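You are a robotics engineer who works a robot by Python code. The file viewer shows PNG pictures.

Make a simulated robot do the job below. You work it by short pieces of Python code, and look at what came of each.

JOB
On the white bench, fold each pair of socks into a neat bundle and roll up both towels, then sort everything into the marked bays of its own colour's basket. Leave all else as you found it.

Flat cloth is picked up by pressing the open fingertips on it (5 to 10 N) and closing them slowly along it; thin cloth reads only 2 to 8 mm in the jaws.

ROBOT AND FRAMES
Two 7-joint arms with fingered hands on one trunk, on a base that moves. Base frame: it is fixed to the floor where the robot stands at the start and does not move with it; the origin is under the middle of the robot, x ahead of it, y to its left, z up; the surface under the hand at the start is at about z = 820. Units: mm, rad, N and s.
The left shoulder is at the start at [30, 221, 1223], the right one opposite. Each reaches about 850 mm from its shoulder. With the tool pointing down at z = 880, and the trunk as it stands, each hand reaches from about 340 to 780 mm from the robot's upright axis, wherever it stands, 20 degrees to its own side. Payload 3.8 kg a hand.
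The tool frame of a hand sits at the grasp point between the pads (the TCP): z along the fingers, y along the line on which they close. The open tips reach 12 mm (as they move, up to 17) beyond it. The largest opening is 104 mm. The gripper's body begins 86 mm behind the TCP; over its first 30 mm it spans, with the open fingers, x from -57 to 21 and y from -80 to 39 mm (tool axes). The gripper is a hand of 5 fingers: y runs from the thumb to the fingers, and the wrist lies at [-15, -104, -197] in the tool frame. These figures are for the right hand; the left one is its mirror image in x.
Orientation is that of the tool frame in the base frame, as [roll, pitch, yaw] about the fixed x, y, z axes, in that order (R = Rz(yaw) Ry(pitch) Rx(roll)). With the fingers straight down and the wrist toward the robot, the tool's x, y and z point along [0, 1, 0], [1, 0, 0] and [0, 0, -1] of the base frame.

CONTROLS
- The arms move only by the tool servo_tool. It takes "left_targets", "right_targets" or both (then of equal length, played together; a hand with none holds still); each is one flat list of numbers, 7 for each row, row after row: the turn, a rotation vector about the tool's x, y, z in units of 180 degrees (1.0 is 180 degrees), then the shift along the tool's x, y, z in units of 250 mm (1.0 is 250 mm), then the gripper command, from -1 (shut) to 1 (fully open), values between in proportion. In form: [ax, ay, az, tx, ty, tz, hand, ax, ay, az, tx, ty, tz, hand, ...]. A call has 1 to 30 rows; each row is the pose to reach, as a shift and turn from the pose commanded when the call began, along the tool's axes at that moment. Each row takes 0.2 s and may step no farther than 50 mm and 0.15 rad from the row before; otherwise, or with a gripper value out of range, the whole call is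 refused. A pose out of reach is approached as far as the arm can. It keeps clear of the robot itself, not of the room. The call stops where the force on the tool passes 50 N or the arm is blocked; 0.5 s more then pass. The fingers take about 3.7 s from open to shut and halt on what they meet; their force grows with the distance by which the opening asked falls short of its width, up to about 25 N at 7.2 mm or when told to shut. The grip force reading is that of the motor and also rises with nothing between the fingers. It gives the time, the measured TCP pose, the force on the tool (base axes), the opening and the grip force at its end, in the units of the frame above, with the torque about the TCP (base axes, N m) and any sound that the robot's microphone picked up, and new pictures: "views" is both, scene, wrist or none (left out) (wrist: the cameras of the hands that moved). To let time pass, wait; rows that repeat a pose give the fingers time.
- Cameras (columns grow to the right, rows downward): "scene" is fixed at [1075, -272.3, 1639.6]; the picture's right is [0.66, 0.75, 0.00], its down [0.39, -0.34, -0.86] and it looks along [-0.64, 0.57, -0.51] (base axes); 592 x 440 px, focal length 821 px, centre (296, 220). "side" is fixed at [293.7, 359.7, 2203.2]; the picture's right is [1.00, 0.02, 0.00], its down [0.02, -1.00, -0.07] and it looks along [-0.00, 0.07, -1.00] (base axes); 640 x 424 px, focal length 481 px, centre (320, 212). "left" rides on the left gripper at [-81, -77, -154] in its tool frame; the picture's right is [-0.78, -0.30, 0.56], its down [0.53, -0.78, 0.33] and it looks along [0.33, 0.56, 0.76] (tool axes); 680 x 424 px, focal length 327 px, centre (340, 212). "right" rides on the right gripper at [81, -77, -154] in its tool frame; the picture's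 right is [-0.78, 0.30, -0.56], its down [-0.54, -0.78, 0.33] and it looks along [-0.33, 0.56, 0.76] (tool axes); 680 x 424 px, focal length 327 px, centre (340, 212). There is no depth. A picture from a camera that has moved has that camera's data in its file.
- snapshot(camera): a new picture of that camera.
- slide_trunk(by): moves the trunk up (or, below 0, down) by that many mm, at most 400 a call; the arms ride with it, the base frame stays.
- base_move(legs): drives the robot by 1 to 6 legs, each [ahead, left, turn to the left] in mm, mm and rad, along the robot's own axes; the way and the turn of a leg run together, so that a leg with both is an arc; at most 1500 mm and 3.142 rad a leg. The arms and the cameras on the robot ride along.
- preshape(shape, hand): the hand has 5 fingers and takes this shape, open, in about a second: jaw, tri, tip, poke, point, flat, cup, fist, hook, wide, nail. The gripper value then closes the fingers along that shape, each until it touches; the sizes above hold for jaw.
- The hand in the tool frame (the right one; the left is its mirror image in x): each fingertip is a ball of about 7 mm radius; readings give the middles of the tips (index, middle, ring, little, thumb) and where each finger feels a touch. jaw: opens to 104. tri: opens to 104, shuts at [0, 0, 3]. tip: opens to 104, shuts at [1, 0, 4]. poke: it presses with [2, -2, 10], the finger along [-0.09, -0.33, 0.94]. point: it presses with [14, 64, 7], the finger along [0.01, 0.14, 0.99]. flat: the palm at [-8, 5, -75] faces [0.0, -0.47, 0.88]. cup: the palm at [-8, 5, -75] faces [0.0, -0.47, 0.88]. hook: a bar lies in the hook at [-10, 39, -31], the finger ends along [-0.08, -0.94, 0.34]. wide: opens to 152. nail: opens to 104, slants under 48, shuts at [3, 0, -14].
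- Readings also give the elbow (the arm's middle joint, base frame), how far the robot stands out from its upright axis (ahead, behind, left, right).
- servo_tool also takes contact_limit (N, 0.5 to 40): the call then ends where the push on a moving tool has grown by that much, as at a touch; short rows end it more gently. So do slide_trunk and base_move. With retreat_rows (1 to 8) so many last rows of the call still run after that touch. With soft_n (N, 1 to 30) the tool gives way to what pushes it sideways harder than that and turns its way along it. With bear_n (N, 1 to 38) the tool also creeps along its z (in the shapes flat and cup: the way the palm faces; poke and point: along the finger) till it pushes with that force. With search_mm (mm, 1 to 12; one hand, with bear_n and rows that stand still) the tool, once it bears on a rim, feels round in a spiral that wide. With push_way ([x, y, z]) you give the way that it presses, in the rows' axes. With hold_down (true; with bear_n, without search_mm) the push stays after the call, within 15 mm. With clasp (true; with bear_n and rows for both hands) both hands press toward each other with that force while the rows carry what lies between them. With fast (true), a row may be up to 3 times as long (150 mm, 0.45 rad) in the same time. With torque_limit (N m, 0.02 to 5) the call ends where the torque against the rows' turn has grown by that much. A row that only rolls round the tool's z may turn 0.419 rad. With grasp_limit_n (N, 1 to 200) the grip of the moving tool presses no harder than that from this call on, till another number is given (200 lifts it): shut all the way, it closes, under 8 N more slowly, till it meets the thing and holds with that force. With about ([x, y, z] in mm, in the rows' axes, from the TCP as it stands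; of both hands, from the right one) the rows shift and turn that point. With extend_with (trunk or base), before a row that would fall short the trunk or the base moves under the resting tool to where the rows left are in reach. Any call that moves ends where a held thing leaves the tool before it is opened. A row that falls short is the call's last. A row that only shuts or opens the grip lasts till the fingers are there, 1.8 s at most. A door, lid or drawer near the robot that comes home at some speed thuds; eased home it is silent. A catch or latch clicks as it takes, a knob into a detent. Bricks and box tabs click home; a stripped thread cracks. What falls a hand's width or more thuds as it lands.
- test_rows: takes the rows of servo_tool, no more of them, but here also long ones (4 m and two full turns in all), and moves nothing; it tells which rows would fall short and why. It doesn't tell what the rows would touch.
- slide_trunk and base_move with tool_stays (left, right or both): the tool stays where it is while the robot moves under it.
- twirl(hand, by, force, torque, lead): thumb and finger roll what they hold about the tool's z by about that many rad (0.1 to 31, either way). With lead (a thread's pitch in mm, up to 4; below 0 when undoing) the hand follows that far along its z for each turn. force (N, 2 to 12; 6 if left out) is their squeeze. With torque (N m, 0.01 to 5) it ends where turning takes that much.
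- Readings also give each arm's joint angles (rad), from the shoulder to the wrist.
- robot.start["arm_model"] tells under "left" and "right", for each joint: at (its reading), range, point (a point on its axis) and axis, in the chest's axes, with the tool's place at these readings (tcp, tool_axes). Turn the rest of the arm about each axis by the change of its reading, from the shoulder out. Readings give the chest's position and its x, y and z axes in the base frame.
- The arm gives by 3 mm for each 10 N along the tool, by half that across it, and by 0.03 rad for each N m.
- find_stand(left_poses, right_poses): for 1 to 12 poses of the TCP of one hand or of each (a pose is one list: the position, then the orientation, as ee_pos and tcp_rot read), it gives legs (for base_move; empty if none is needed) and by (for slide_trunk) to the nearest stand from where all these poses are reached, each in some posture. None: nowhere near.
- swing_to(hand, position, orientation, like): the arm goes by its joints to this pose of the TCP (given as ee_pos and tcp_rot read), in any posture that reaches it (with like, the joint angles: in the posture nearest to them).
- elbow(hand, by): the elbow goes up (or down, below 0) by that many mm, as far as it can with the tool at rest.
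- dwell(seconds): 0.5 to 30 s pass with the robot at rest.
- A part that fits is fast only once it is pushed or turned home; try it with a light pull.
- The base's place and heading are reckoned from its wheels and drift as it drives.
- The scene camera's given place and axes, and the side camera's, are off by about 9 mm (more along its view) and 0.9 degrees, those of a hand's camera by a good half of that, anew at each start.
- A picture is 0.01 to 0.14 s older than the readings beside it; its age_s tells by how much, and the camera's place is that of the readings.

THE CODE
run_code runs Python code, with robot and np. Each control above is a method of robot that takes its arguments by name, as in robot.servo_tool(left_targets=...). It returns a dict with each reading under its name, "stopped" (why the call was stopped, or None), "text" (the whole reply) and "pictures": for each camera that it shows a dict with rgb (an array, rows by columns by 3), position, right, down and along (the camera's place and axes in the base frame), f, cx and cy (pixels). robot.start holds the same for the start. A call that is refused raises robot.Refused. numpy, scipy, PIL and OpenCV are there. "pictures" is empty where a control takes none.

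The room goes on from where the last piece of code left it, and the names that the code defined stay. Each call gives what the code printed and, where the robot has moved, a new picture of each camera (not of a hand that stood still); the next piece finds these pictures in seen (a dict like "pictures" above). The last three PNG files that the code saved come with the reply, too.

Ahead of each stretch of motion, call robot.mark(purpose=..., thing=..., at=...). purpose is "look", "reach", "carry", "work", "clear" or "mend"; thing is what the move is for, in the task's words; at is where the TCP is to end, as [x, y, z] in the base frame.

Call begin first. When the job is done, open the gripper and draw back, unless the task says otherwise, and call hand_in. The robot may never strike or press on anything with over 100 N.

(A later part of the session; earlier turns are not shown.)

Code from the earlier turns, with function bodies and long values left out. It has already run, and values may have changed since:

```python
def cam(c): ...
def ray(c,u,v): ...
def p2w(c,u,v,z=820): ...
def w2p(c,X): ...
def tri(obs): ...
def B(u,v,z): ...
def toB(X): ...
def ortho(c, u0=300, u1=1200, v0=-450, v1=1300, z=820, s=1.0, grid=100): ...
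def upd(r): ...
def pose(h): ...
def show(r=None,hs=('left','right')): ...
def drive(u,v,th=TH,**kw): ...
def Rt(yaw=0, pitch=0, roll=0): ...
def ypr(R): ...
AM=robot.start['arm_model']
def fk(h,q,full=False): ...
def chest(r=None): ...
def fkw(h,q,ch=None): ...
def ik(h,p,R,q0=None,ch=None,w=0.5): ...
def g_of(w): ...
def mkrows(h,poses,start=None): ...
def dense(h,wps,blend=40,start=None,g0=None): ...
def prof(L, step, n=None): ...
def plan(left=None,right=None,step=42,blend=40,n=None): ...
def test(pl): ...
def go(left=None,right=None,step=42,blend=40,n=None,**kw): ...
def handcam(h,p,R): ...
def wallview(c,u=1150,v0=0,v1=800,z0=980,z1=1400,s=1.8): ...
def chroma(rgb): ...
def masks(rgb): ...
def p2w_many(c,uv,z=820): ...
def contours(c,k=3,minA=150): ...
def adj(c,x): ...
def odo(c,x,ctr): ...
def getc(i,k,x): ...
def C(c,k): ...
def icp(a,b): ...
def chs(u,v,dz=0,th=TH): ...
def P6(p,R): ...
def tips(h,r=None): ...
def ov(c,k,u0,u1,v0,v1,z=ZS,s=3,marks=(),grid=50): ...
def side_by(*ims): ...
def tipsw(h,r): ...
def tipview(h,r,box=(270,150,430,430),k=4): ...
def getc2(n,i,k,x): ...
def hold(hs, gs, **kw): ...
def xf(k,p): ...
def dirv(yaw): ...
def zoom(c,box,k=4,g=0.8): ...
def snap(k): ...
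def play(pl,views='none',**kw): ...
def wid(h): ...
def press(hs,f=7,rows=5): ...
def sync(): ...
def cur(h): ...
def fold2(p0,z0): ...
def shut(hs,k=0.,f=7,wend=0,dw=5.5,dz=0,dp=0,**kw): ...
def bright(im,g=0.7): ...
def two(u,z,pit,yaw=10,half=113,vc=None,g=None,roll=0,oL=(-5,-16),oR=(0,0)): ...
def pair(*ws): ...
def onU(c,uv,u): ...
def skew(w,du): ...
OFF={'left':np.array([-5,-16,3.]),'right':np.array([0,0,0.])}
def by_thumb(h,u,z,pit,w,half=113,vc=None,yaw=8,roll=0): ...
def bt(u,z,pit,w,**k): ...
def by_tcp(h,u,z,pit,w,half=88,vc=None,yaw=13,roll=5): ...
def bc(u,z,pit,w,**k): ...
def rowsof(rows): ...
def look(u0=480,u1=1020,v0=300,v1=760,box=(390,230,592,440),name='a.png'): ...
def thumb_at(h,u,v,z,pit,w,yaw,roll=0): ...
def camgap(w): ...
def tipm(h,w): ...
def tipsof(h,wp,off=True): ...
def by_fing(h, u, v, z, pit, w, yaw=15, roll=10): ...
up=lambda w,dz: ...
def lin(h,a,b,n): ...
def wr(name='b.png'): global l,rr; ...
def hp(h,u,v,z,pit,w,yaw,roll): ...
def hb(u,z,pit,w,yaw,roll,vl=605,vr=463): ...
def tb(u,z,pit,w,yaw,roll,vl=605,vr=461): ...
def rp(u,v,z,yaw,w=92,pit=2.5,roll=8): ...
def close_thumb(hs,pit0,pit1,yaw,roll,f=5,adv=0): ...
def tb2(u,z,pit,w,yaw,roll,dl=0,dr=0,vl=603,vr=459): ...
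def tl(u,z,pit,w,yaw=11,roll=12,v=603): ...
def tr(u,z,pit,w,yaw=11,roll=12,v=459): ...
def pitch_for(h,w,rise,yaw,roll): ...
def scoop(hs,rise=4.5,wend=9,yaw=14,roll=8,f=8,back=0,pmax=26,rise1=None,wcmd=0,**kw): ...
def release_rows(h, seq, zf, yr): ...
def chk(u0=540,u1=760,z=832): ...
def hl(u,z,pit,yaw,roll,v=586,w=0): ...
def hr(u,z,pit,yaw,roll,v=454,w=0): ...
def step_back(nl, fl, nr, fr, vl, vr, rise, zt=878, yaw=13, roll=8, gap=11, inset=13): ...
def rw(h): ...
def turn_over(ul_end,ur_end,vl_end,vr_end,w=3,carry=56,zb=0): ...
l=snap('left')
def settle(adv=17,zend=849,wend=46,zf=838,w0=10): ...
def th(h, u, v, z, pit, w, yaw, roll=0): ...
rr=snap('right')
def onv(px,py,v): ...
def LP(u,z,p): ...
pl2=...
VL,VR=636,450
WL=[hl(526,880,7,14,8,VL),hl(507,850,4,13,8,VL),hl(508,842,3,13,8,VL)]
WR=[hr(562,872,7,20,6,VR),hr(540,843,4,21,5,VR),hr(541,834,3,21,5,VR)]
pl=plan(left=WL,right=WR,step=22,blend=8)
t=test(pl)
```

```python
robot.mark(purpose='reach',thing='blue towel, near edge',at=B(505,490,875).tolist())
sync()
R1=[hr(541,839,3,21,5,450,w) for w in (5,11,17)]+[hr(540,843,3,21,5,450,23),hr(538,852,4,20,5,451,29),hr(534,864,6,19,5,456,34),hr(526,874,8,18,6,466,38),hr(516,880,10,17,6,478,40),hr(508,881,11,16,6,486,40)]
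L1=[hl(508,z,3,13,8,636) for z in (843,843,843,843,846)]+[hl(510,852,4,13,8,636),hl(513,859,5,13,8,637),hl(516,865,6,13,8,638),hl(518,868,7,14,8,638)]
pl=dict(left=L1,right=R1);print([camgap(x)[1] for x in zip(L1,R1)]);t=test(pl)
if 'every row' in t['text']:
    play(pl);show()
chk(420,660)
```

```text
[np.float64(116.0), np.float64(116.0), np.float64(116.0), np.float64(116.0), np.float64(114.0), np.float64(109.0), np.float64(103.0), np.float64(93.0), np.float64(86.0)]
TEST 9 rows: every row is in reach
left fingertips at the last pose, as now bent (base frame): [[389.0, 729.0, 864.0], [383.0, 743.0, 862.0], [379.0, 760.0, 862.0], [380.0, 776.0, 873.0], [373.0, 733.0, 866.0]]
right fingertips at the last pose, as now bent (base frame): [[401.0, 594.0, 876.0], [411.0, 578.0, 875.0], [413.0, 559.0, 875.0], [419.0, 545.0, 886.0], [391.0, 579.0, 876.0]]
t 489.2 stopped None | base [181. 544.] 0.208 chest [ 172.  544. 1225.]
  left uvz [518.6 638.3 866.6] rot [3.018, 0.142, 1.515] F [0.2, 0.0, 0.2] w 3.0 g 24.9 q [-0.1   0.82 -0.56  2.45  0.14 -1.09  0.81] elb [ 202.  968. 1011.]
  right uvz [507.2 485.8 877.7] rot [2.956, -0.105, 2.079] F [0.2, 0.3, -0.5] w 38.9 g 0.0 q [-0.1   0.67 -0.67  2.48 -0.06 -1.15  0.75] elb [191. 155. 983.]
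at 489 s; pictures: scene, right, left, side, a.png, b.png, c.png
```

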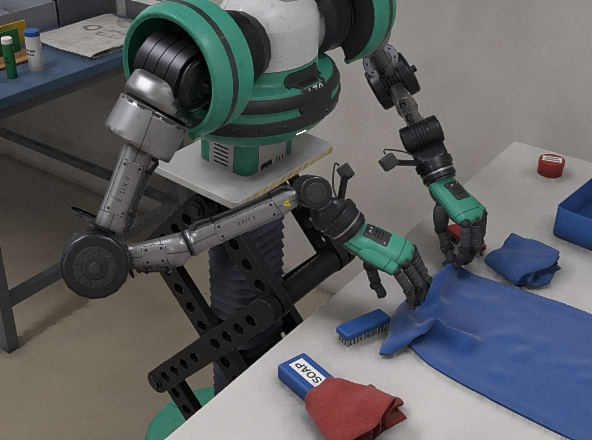

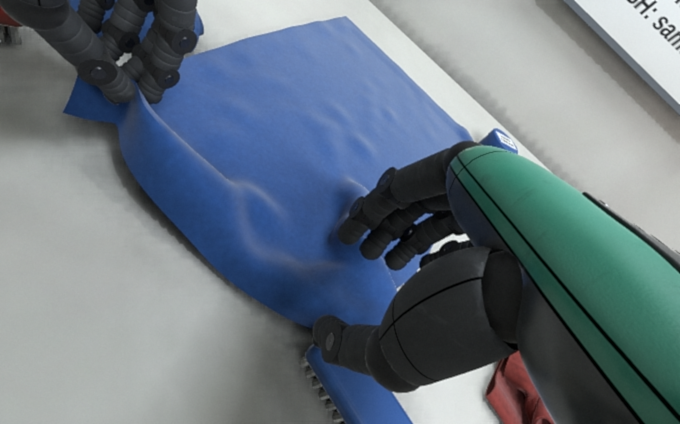

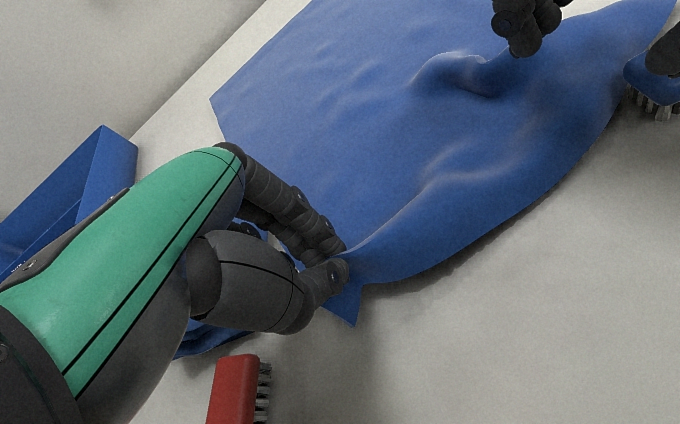

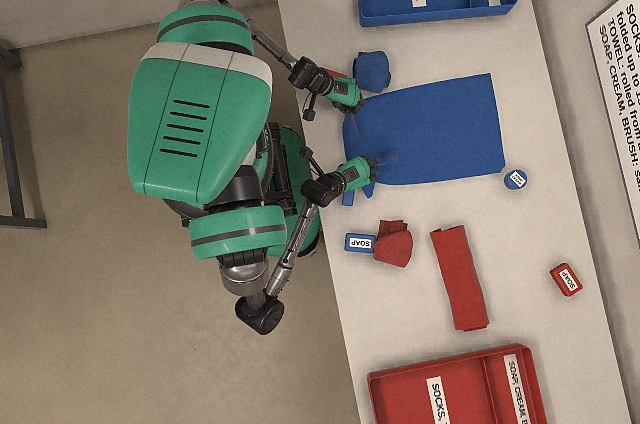

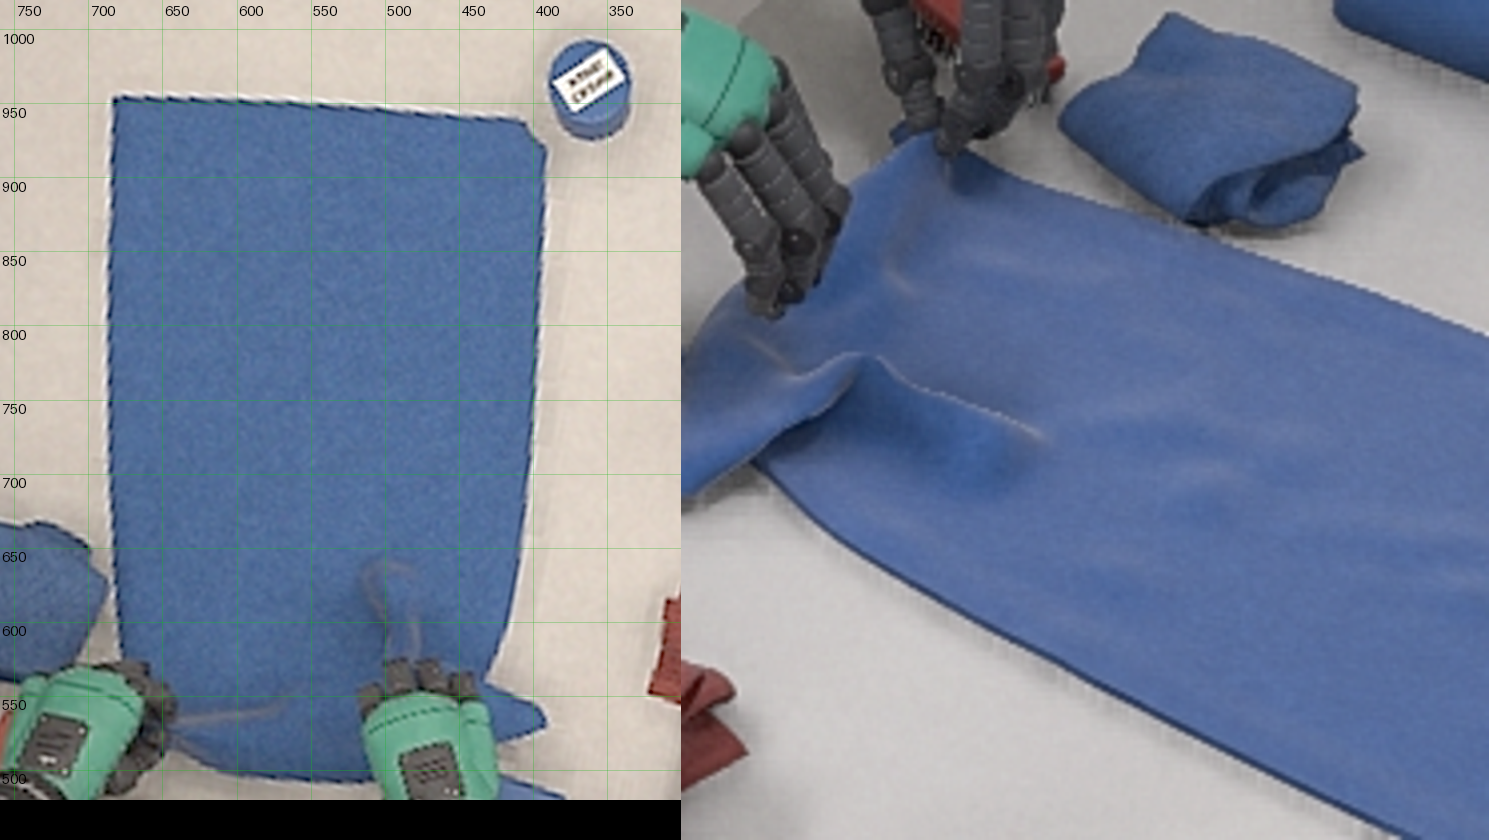

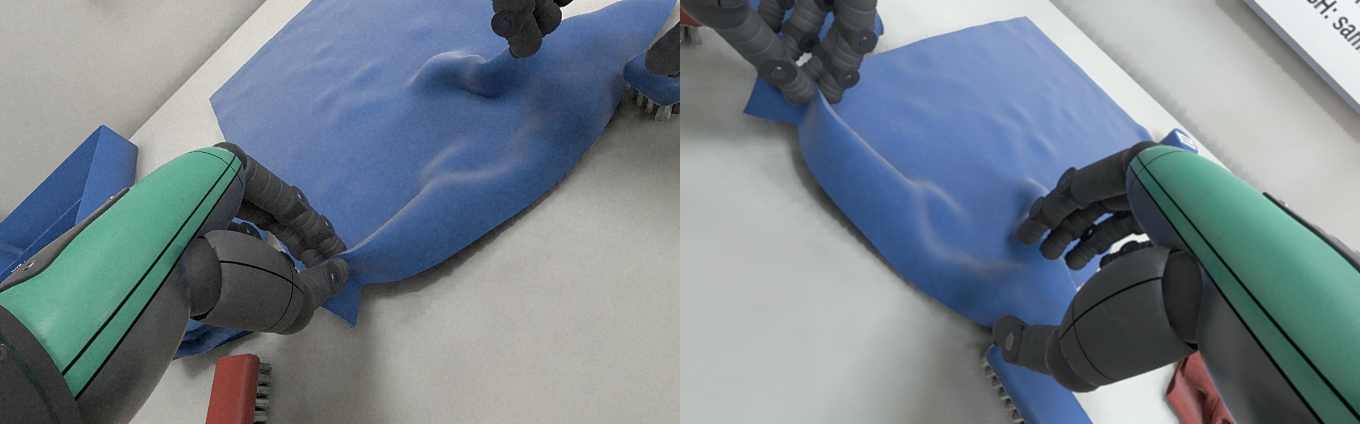

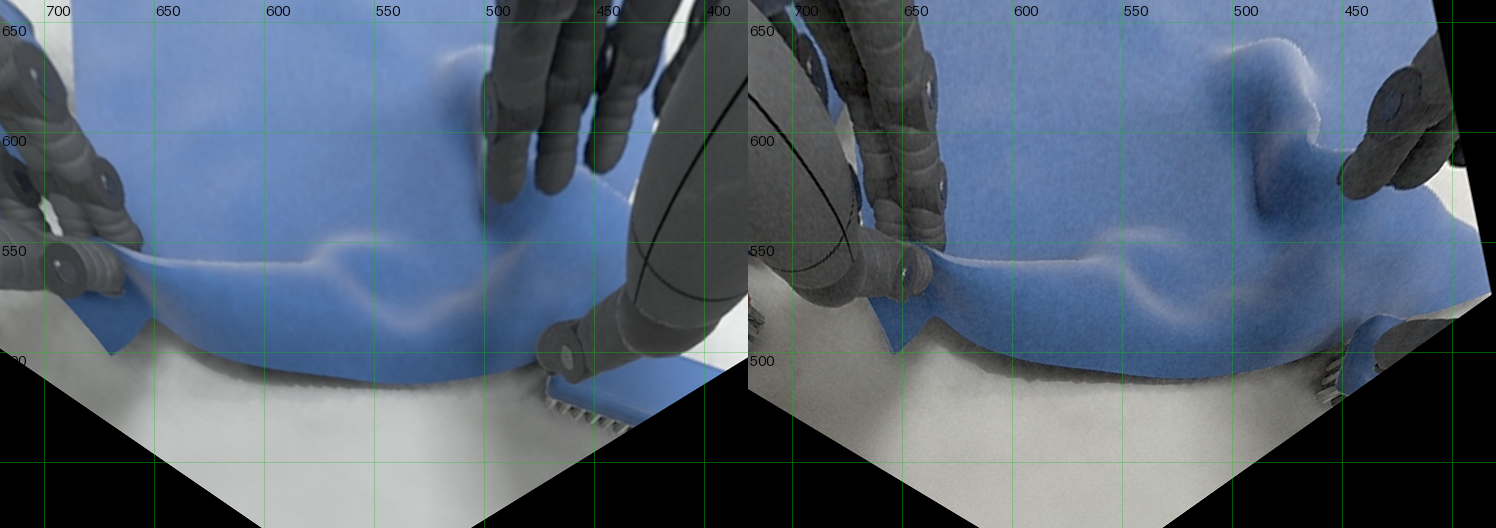

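```python
sync()
pl=plan(left=[hl(535,900,9,14,8,640),hl(558,938,12,14,8,642)],right=[hr(515,888,12,17,6,480,40)],step=24,blend=15);t=test(pl)
if 'every row' in t['text']:
    play(pl);show()
look(420,1020,300,760,box=(320,220,530,420));wr()
side_by(bright(ov(rr,'right',440,660,380,720,z=840,s=2.2)),bright(ov(l,'left',440,660,380,720,z=847,s=2.2))).save('c.png')
```

```text
TEST 5 rows: every row is in reach
left fingertips at the last pose, as now bent (base frame): [[427.0, 741.0, 936.0], [422.0, 754.0, 934.0], [417.0, 772.0, 934.0], [417.0, 787.0, 945.0], [411.0, 744.0, 938.0]]
right fingertips at the last pose, as now bent (base frame): [[424.0, 596.0, 890.0], [433.0, 581.0, 888.0], [442.0, 566.0, 891.0], [449.0, 551.0, 901.0], [380.0, 564.0, 879.0]]
t 490.6 stopped None | base [181. 544.] 0.208 chest [ 172.  544. 1225.]
  left uvz [558.3 641.7 938.4] rot [2.929, 0.133, 1.505] F [0.5, 0.1, -0.2] w 3.0 g 25.1 q [ 0.06  0.81 -0.48  2.51  0.27 -1.2   0.76] elb [ 236.  966. 1010.]
  right uvz [515.4 480.1 887.9] rot [2.933, -0.103, 2.099] F [0.0, 0.4, -0.2] w 38.9 g 0.0 q [-0.09  0.7  -0.64  2.49 -0.01 -1.13  0.73] elb [196. 147. 988.]
at 491 s; pictures: scene, right, left, side, a.png, b.png, c.png
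```

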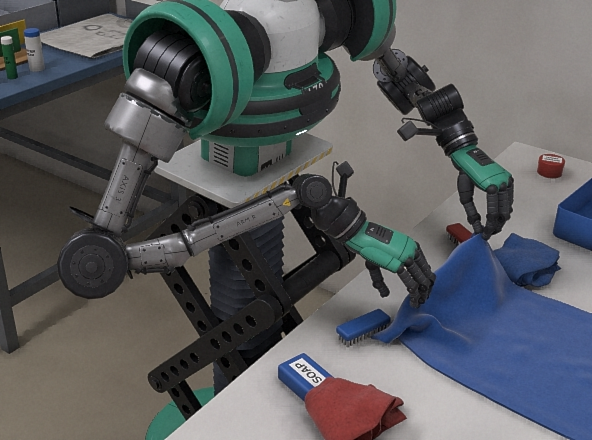

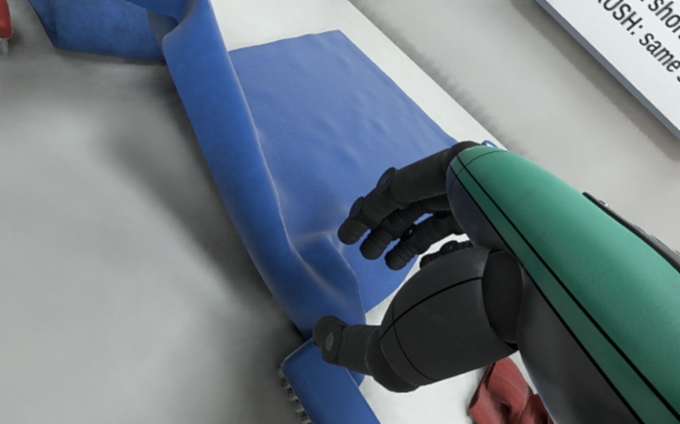

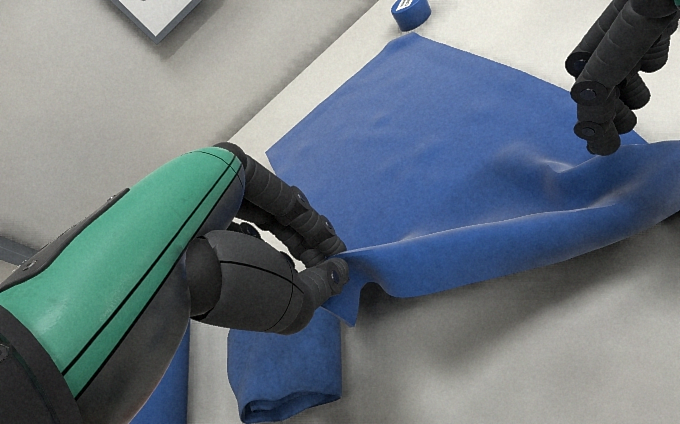

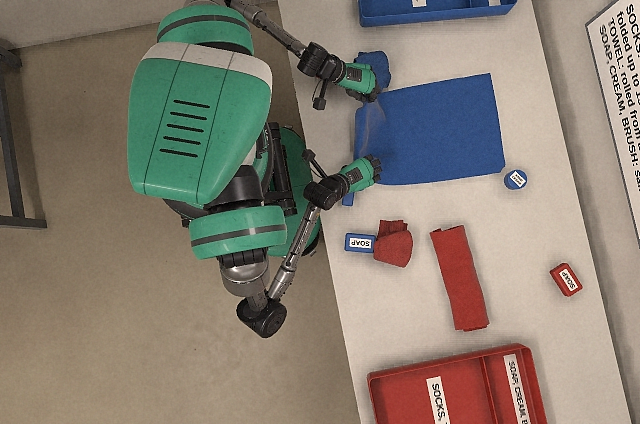

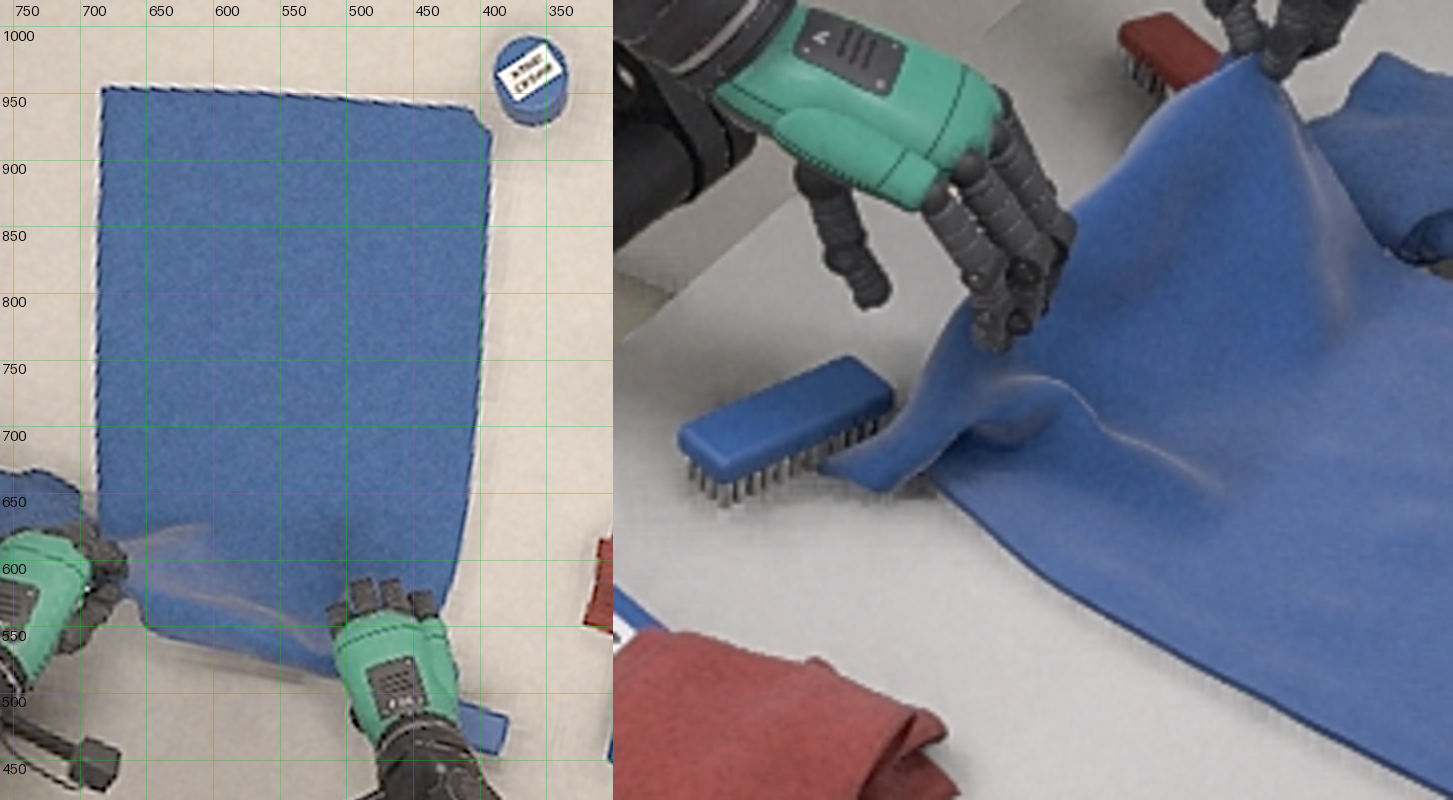

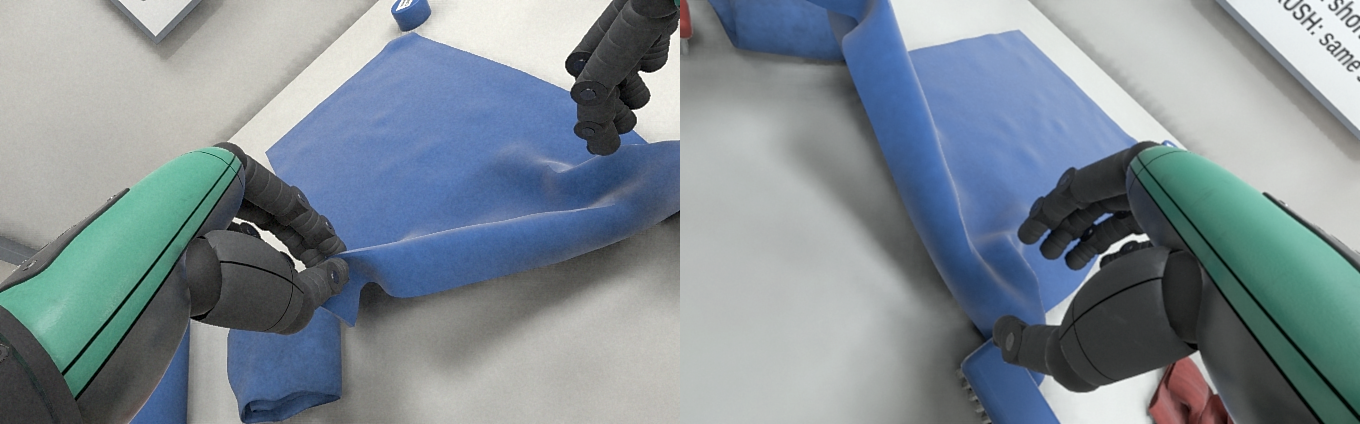

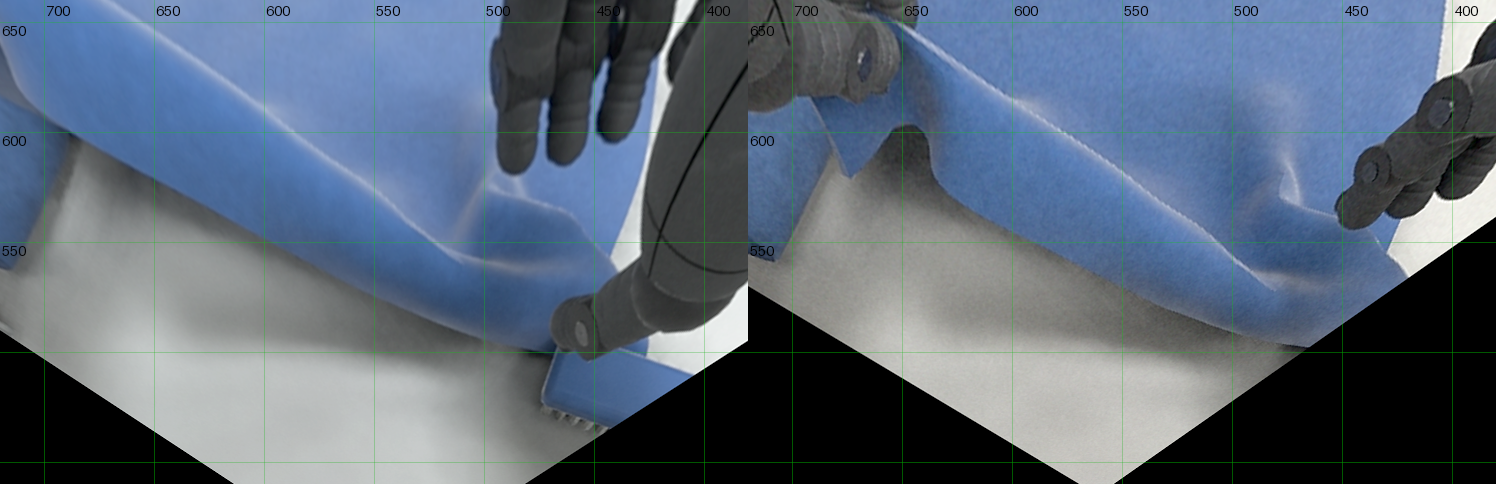

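```python
def curve3(pa,ca,pb,cb,offa=(0,0,0),offb=(0,0,0)):
    # for each pixel of pa find the point of polyline pb whose ray passes nearest
    pb=np.array(pb,float);t=np.linspace(0,len(pb)-1,300);Pb=np.stack([np.interp(t,np.arange(len(pb)),pb[:,i]) for i in (0,1)],1)
    out=[]
    for x in pa:
        p,d=ray(ca,*x);p=p-B(*offa);best=None
        for y in Pb:
            q,e=ray(cb,*y);q=q-B(*offb);n=np.cross(d,e);dist=abs((q-p)@n)/np.linalg.norm(n)
            if best is None or dist<best[0]:
                s=np.cross(q-p,e)@n/(n@n);best=(dist,p+s*d)
        out.append((np.round(toB(best[1])).tolist(),round(best[0],1)))
    return out
side_by(zoom(rr,(130,0,400,400),3,0.6),zoom(l,(330,130,680,330),3,0.6)).save('a.png')
print(curve3([(182,100),(205,160),(230,220),(260,280),(285,312),(305,333)],C(rr,'right'),[(400,297),(470,288),(540,270),(600,248),(650,225),(680,212)],C(l,'left'),OFF['right'],OFF['left']))
print(curve3([(232,60),(255,130),(275,200),(292,250)],C(rr,'right'),[(350,250),(410,238),(470,223),(540,211),(600,207)],C(l,'left'),OFF['right'],OFF['left']))
```

```text
[([524.0, 608.0, 897.0], np.float64(0.1)), ([530.0, 587.0, 866.0], np.float64(0.0)), ([530.0, 556.0, 836.0], np.float64(0.0)), ([532.0, 514.0, 803.0], np.float64(0.0)), ([521.0, 485.0, 810.0], np.float64(0.0)), ([514.0, 467.0, 819.0], np.float64(1.8))]
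[([580.0, 623.0, 899.0], np.float64(0.0)), ([625.0, 607.0, 829.0], np.float64(0.0)), ([1564.0, 733.0, -243.0], np.float64(0.1)), ([531.0, 512.0, 856.0], np.float64(1.0))]
at 491 s; pictures: a.png
```

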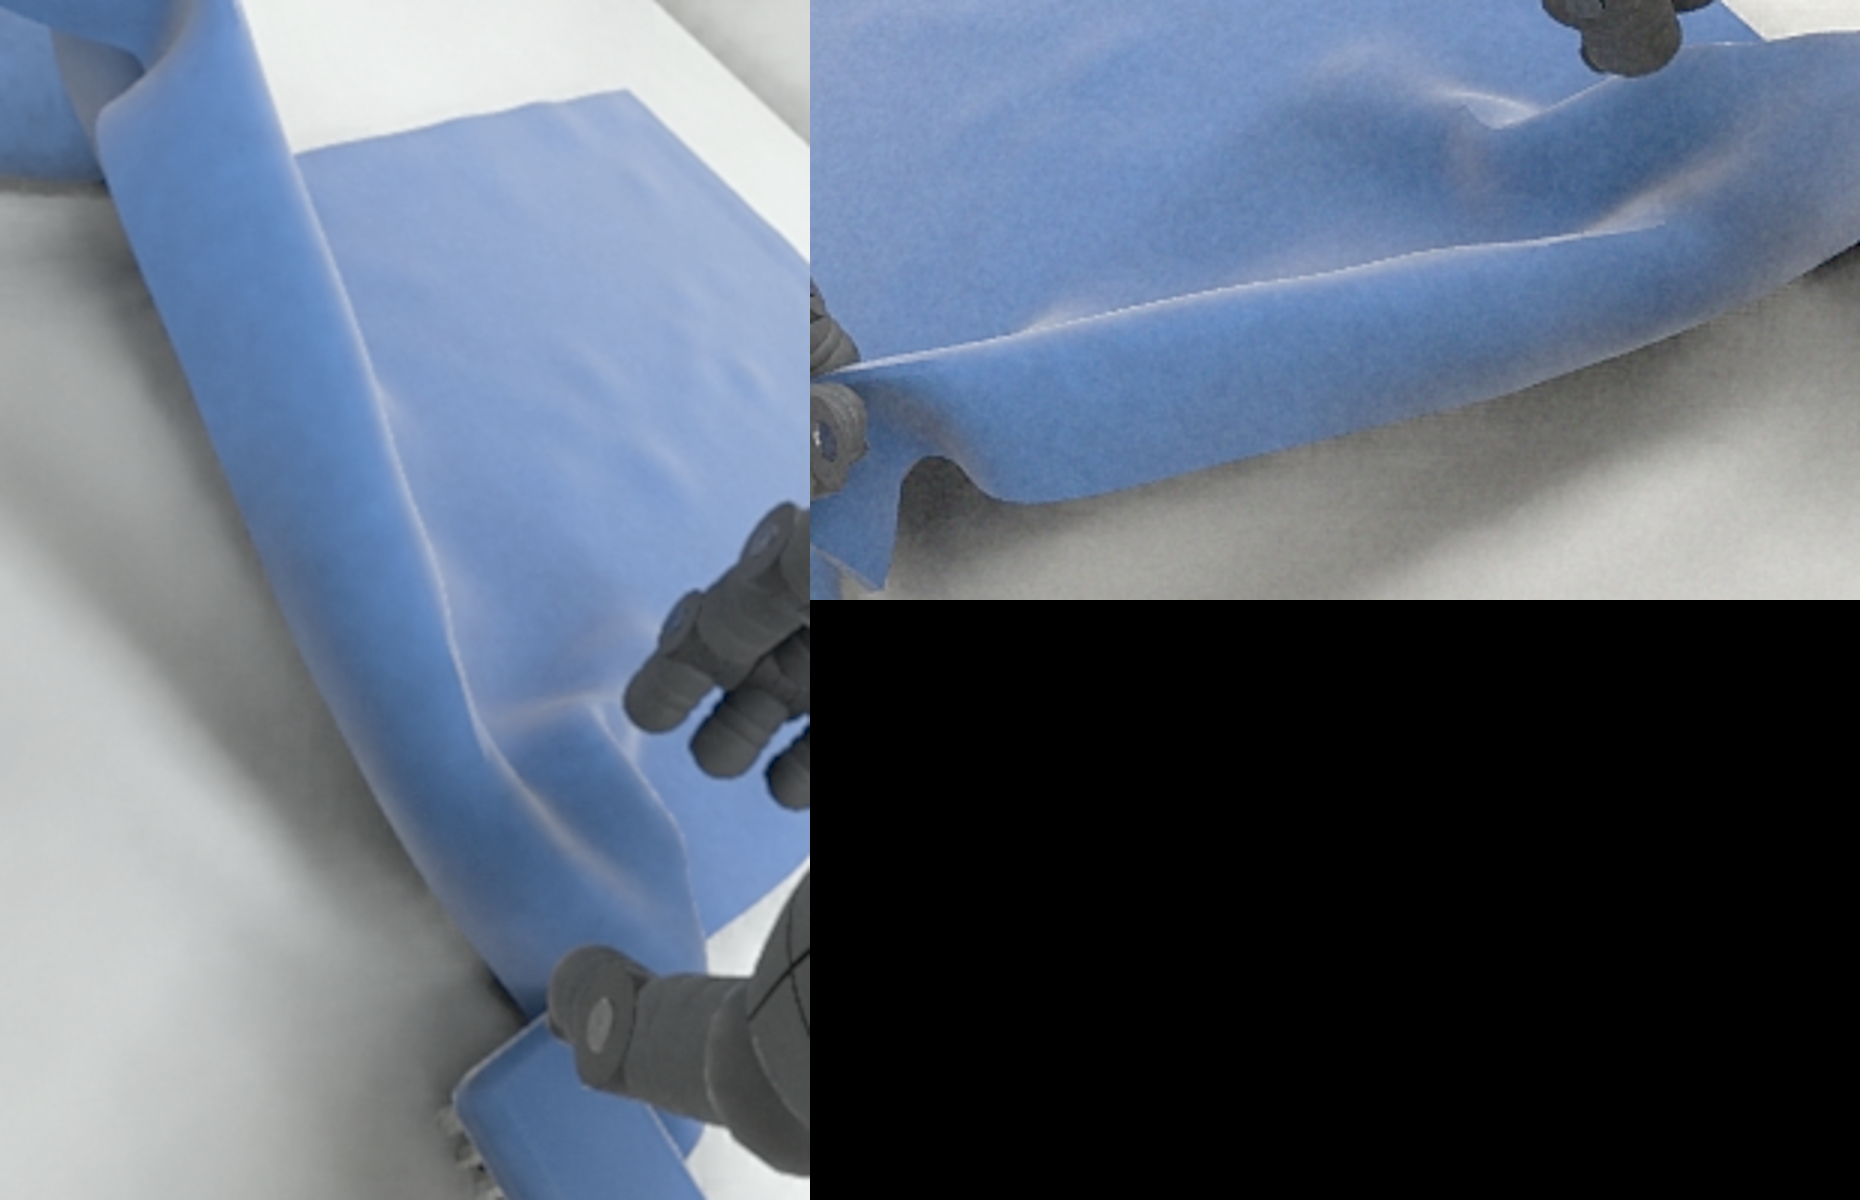

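```python
sd=snap('side');cs=C(sd,'side')
bright(ov(sd,'side',460,620,460,720,z=828,s=5,grid=20)).save('a.png')
pb=[w2p(cs,B(u,v,828)) for u,v in ((548,650),(535,600),(523,550),(513,510),(505,470))]
print(curve3([(182,100),(205,160),(230,220),(260,280),(285,312),(305,333)],C(rr,'right'),pb,cs,OFF['right']))
print(curve3([(400,297),(470,288),(540,270),(600,248),(650,225)],C(l,'left'),pb,cs,OFF['left']))
```

```text
[([535.0, 616.0, 886.0], np.float64(0.2)), ([529.0, 587.0, 867.0], np.float64(0.2)), ([522.0, 553.0, 847.0], np.float64(0.0)), ([514.0, 514.0, 832.0], np.float64(0.2)), ([508.0, 488.0, 832.0], np.float64(0.2)), ([505.0, 471.0, 836.0], np.float64(0.1))]
[([542.0, 641.0, 904.0], np.float64(10.8)), ([533.0, 606.0, 877.0], np.float64(0.3)), ([525.0, 565.0, 855.0], np.float64(0.2)), ([517.0, 529.0, 846.0], np.float64(0.0)), ([510.0, 500.0, 845.0], np.float64(0.1))]
at 491 s; pictures: a.png
```

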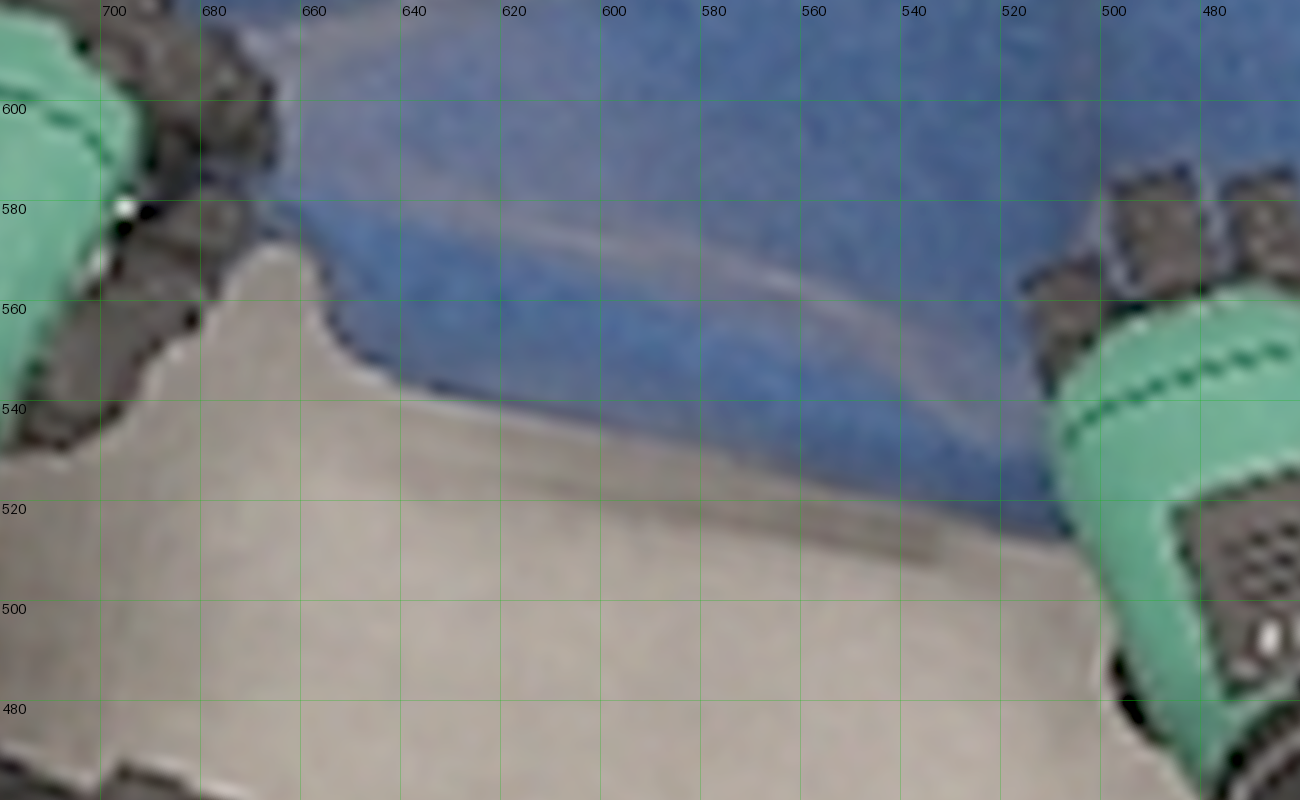

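```python
sync()
WR=[th('right',490,498,866,20,37,16,6),th('right',496,518,840,28,35,15,6),th('right',499,521,829,30,33,15,6),th('right',522,526,829.5,30,32,15,6)]
WL=[hl(566,950,12,14,8,642)]
pl=plan(left=WL,right=WR,step=18,blend=6);print([camgap(x).tolist() for x in zip(pl['left'],pl['right'])]);t=test(pl)
for w in WR: print(tipsof('right',w,False).tolist(), [np.round(x,2) for x in ik('right',w[0],w[1])])
```

```text
[[49.0, 97.0, 58.0], [57.0, 90.0, 68.0], [65.0, 83.0, 79.0], [71.0, 77.0, 93.0], [76.0, 71.0, 109.0], [81.0, 65.0, 125.0], [83.0, 61.0, 144.0], [71.0, 58.0, 148.0], [64.0, 57.0, 149.0]]
TEST 9 rows: every row is in reach
left fingertips at the last pose, as now bent (base frame): [[434.0, 743.0, 948.0], [429.0, 756.0, 946.0], [424.0, 774.0, 945.0], [425.0, 789.0, 956.0], [419.0, 746.0, 949.0]]
right fingertips at the last pose, as now bent (base frame): [[438.0, 649.0, 854.0], [446.0, 634.0, 853.0], [454.0, 619.0, 855.0], [458.0, 603.0, 865.0], [398.0, 622.0, 827.0]]
[[535.7, 517.4, 883.5], [541.0, 501.4, 881.5], [545.8, 485.3, 884.0], [546.3, 468.3, 896.1], [490.0, 498.0, 866.0]] [array([-0.19,  0.64, -0.71,  2.44, -0.31, -0.97,  0.81]), np.float64(0.0)]
[[537.5, 535.4, 863.3], [542.8, 519.4, 861.4], [547.0, 503.1, 863.9], [545.8, 485.7, 875.3], [496.0, 518.0, 840.0]] [array([-0.29,  0.55, -0.74,  2.31, -0.63, -0.75,  0.95]), np.float64(0.0)]
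[[538.0, 537.7, 852.8], [543.4, 521.7, 851.0], [547.5, 505.4, 853.5], [546.0, 488.0, 864.6], [499.0, 521.0, 829.0]] [array([-0.32,  0.52, -0.73,  2.26, -0.72, -0.68,  1.  ]), np.float64(0.0)]
[[560.2, 542.5, 852.8], [565.5, 526.5, 851.0], [569.7, 510.2, 853.5], [568.2, 492.8, 864.5], [522.0, 526.0, 829.5]] [array([-0.25,  0.49, -0.73,  2.22, -0.64, -0.68,  0.95]), np.float64(0.0)]
at 491 s; pictures: scene, side
```

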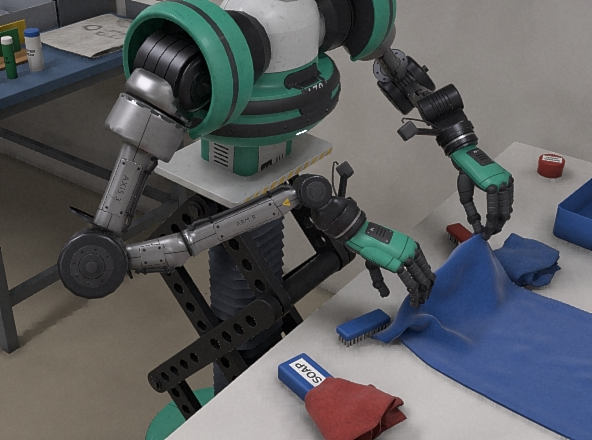

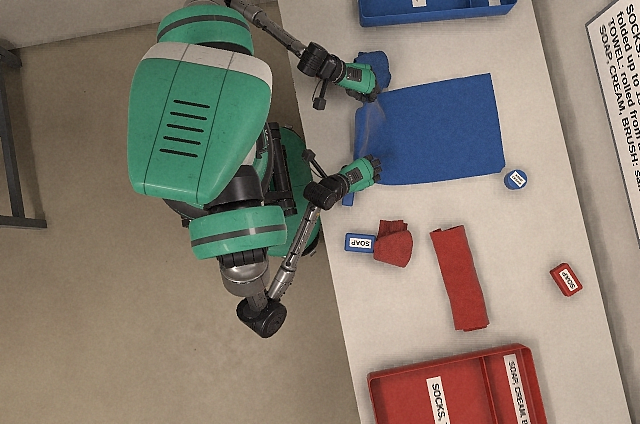

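```python
WR=[th('right',490,498,868,22,50,16,6),th('right',499,518,842,31,58,15,6),th('right',502,521,829,34,58,15,6),th('right',526,526,829.5,34,58,15,6)]
WL=[hl(570,949,11,14,8,642)]
pl=plan(left=WL,right=WR,step=18,blend=6);t=test(pl)
if 'every row' in t['text']:
    play(pl);show();print(np.round(tips('right')))
wr();side_by(zoom(rr,(180,120,520,424),3,0.6),zoom(snap('scene'),(320,220,530,420),4)).save('a.png')
```

```text
TEST 10 rows: every row is in reach
left fingertips at the last pose, as now bent (base frame): [[438.0, 744.0, 947.0], [433.0, 757.0, 945.0], [428.0, 775.0, 944.0], [429.0, 790.0, 955.0], [423.0, 747.0, 948.0]]
right fingertips at the last pose, as now bent (base frame): [[450.0, 654.0, 865.0], [458.0, 639.0, 863.0], [466.0, 624.0, 866.0], [469.0, 607.0, 875.0], [412.0, 628.0, 834.0]]
t 493.1 stopped None | base [181. 544.] 0.208 chest [ 172.  544. 1225.]
  left uvz [569.3 642.1 948.5] rot [2.949, 0.14, 1.513] F [0.2, -0.2, -0.3] w 3.0 g 24.7 q [ 0.14  0.79 -0.48  2.48  0.34 -1.25  0.76] elb [ 254.  962. 1009.]
  right uvz [553.9 533.5 852.2] rot [2.544, -0.085, 2.103] F [0.1, 0.1, 0.0] w 57.7 g 0.1 q [-0.24  0.48 -0.72  2.19 -0.73 -0.62  1.01] elb [150. 206. 960.]
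[[582. 548. 869.]
 [589. 532. 868.]
 [592. 515. 870.]
 [591. 499. 881.]
 [526. 526. 830.]]
at 493 s; pictures: scene, right, left, side, b.png, a.png
```

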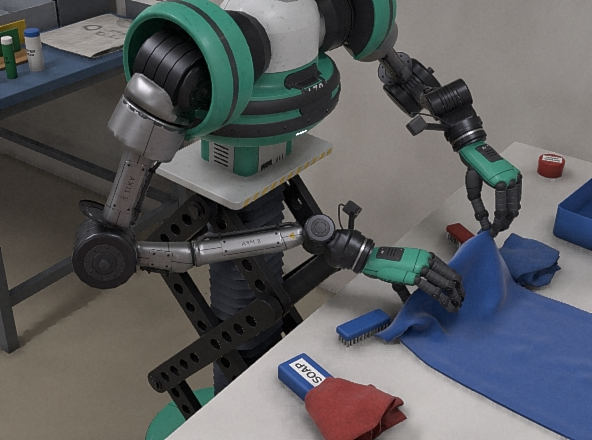

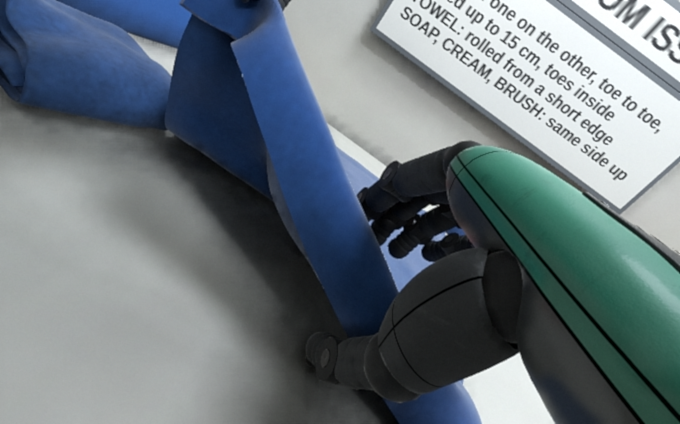

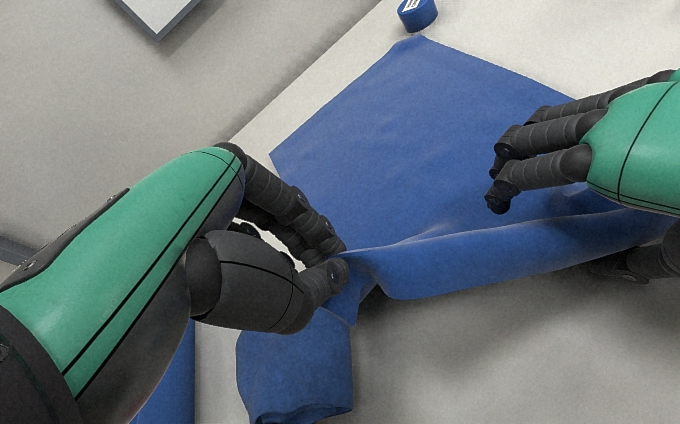

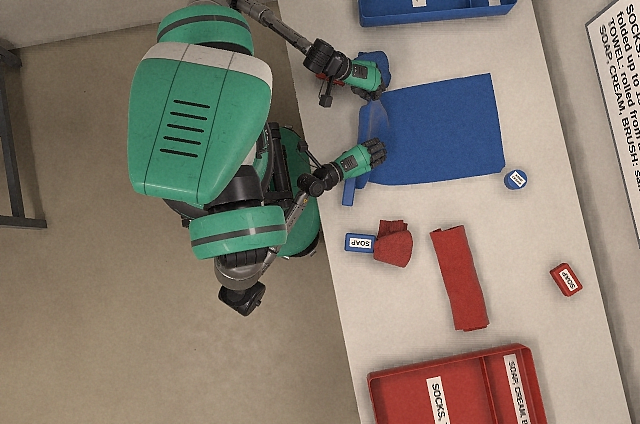

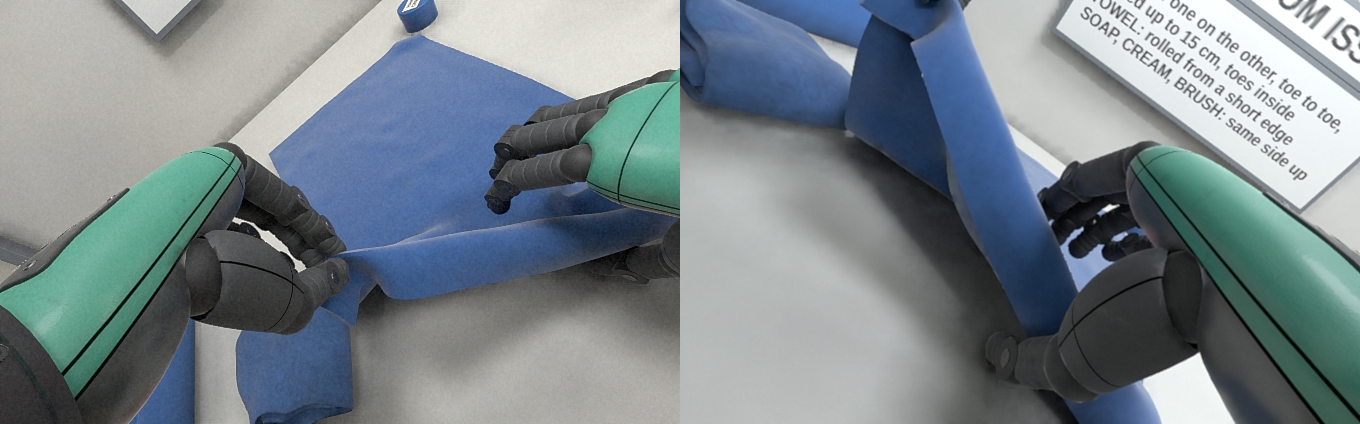

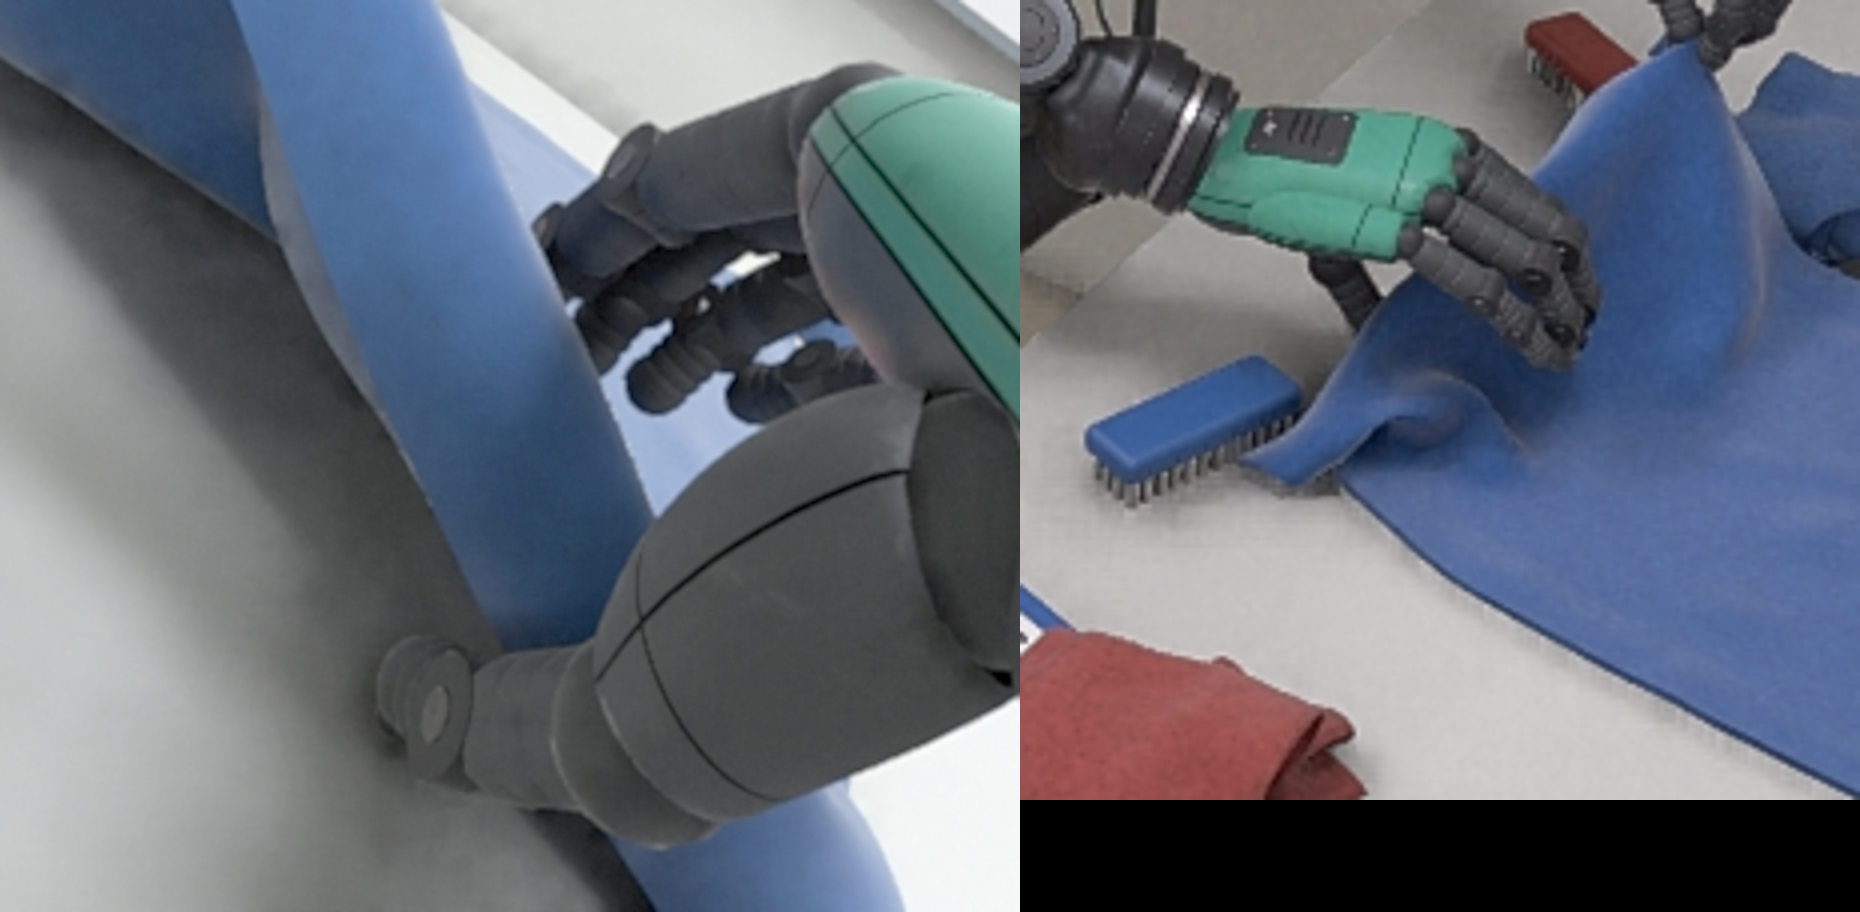

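```python
seq=[(534,521,831,34,54),(537,517,835,35,49),(536,516,845,36,43),(534,516,855,37,38),(533,516,862,38,32),(533,516,865,38,26),(533,516,866,38,21),(533,516,866,38,15),(533,516,866,38,10),(533,516,866,38,4),(533,516,866,38,0),(533,516,866,38,0)]
pl={'right':[th('right',u,v,z,p,w,15,6) for u,v,z,p,w in seq]};t=test(pl)
if 'every row' in t['text']:
    play(pl);show();print(np.round(tips('right')))
wr();side_by(zoom(rr,(180,120,520,424),3,0.6),zoom(snap('scene'),(320,220,530,420),4)).save('a.png')
```

```text
TEST 12 rows: every row is in reach
right fingertips at the last pose, as now bent (base frame): [[444.0, 638.0, 894.0], [453.0, 623.0, 893.0], [460.0, 607.0, 895.0], [463.0, 591.0, 904.0], [396.0, 606.0, 850.0]]
t 496.3 stopped None | base [181. 544.] 0.208 chest [ 172.  544. 1225.]
  left uvz [569.6 641.8 948.1] rot [2.949, 0.14, 1.513] F [0.0, -0.7, -0.4] w 3.0 g 24.4 q [ 0.14  0.79 -0.48  2.48  0.34 -1.25  0.76] elb [ 254.  962. 1009.]
  right uvz [540.2 517.5 874.9] rot [2.476, -0.085, 2.109] F [0.1, 0.5, -0.1] w 0.2 g 24.6 q [-0.35  0.51 -0.65  2.28 -0.83 -0.55  1.07] elb [123. 196. 973.]
[[546. 527. 876.]
 [548. 508. 874.]
 [550. 491. 873.]
 [549. 475. 882.]
 [537. 517. 872.]]
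at 496 s; pictures: scene, right, side, b.png, a.png
```

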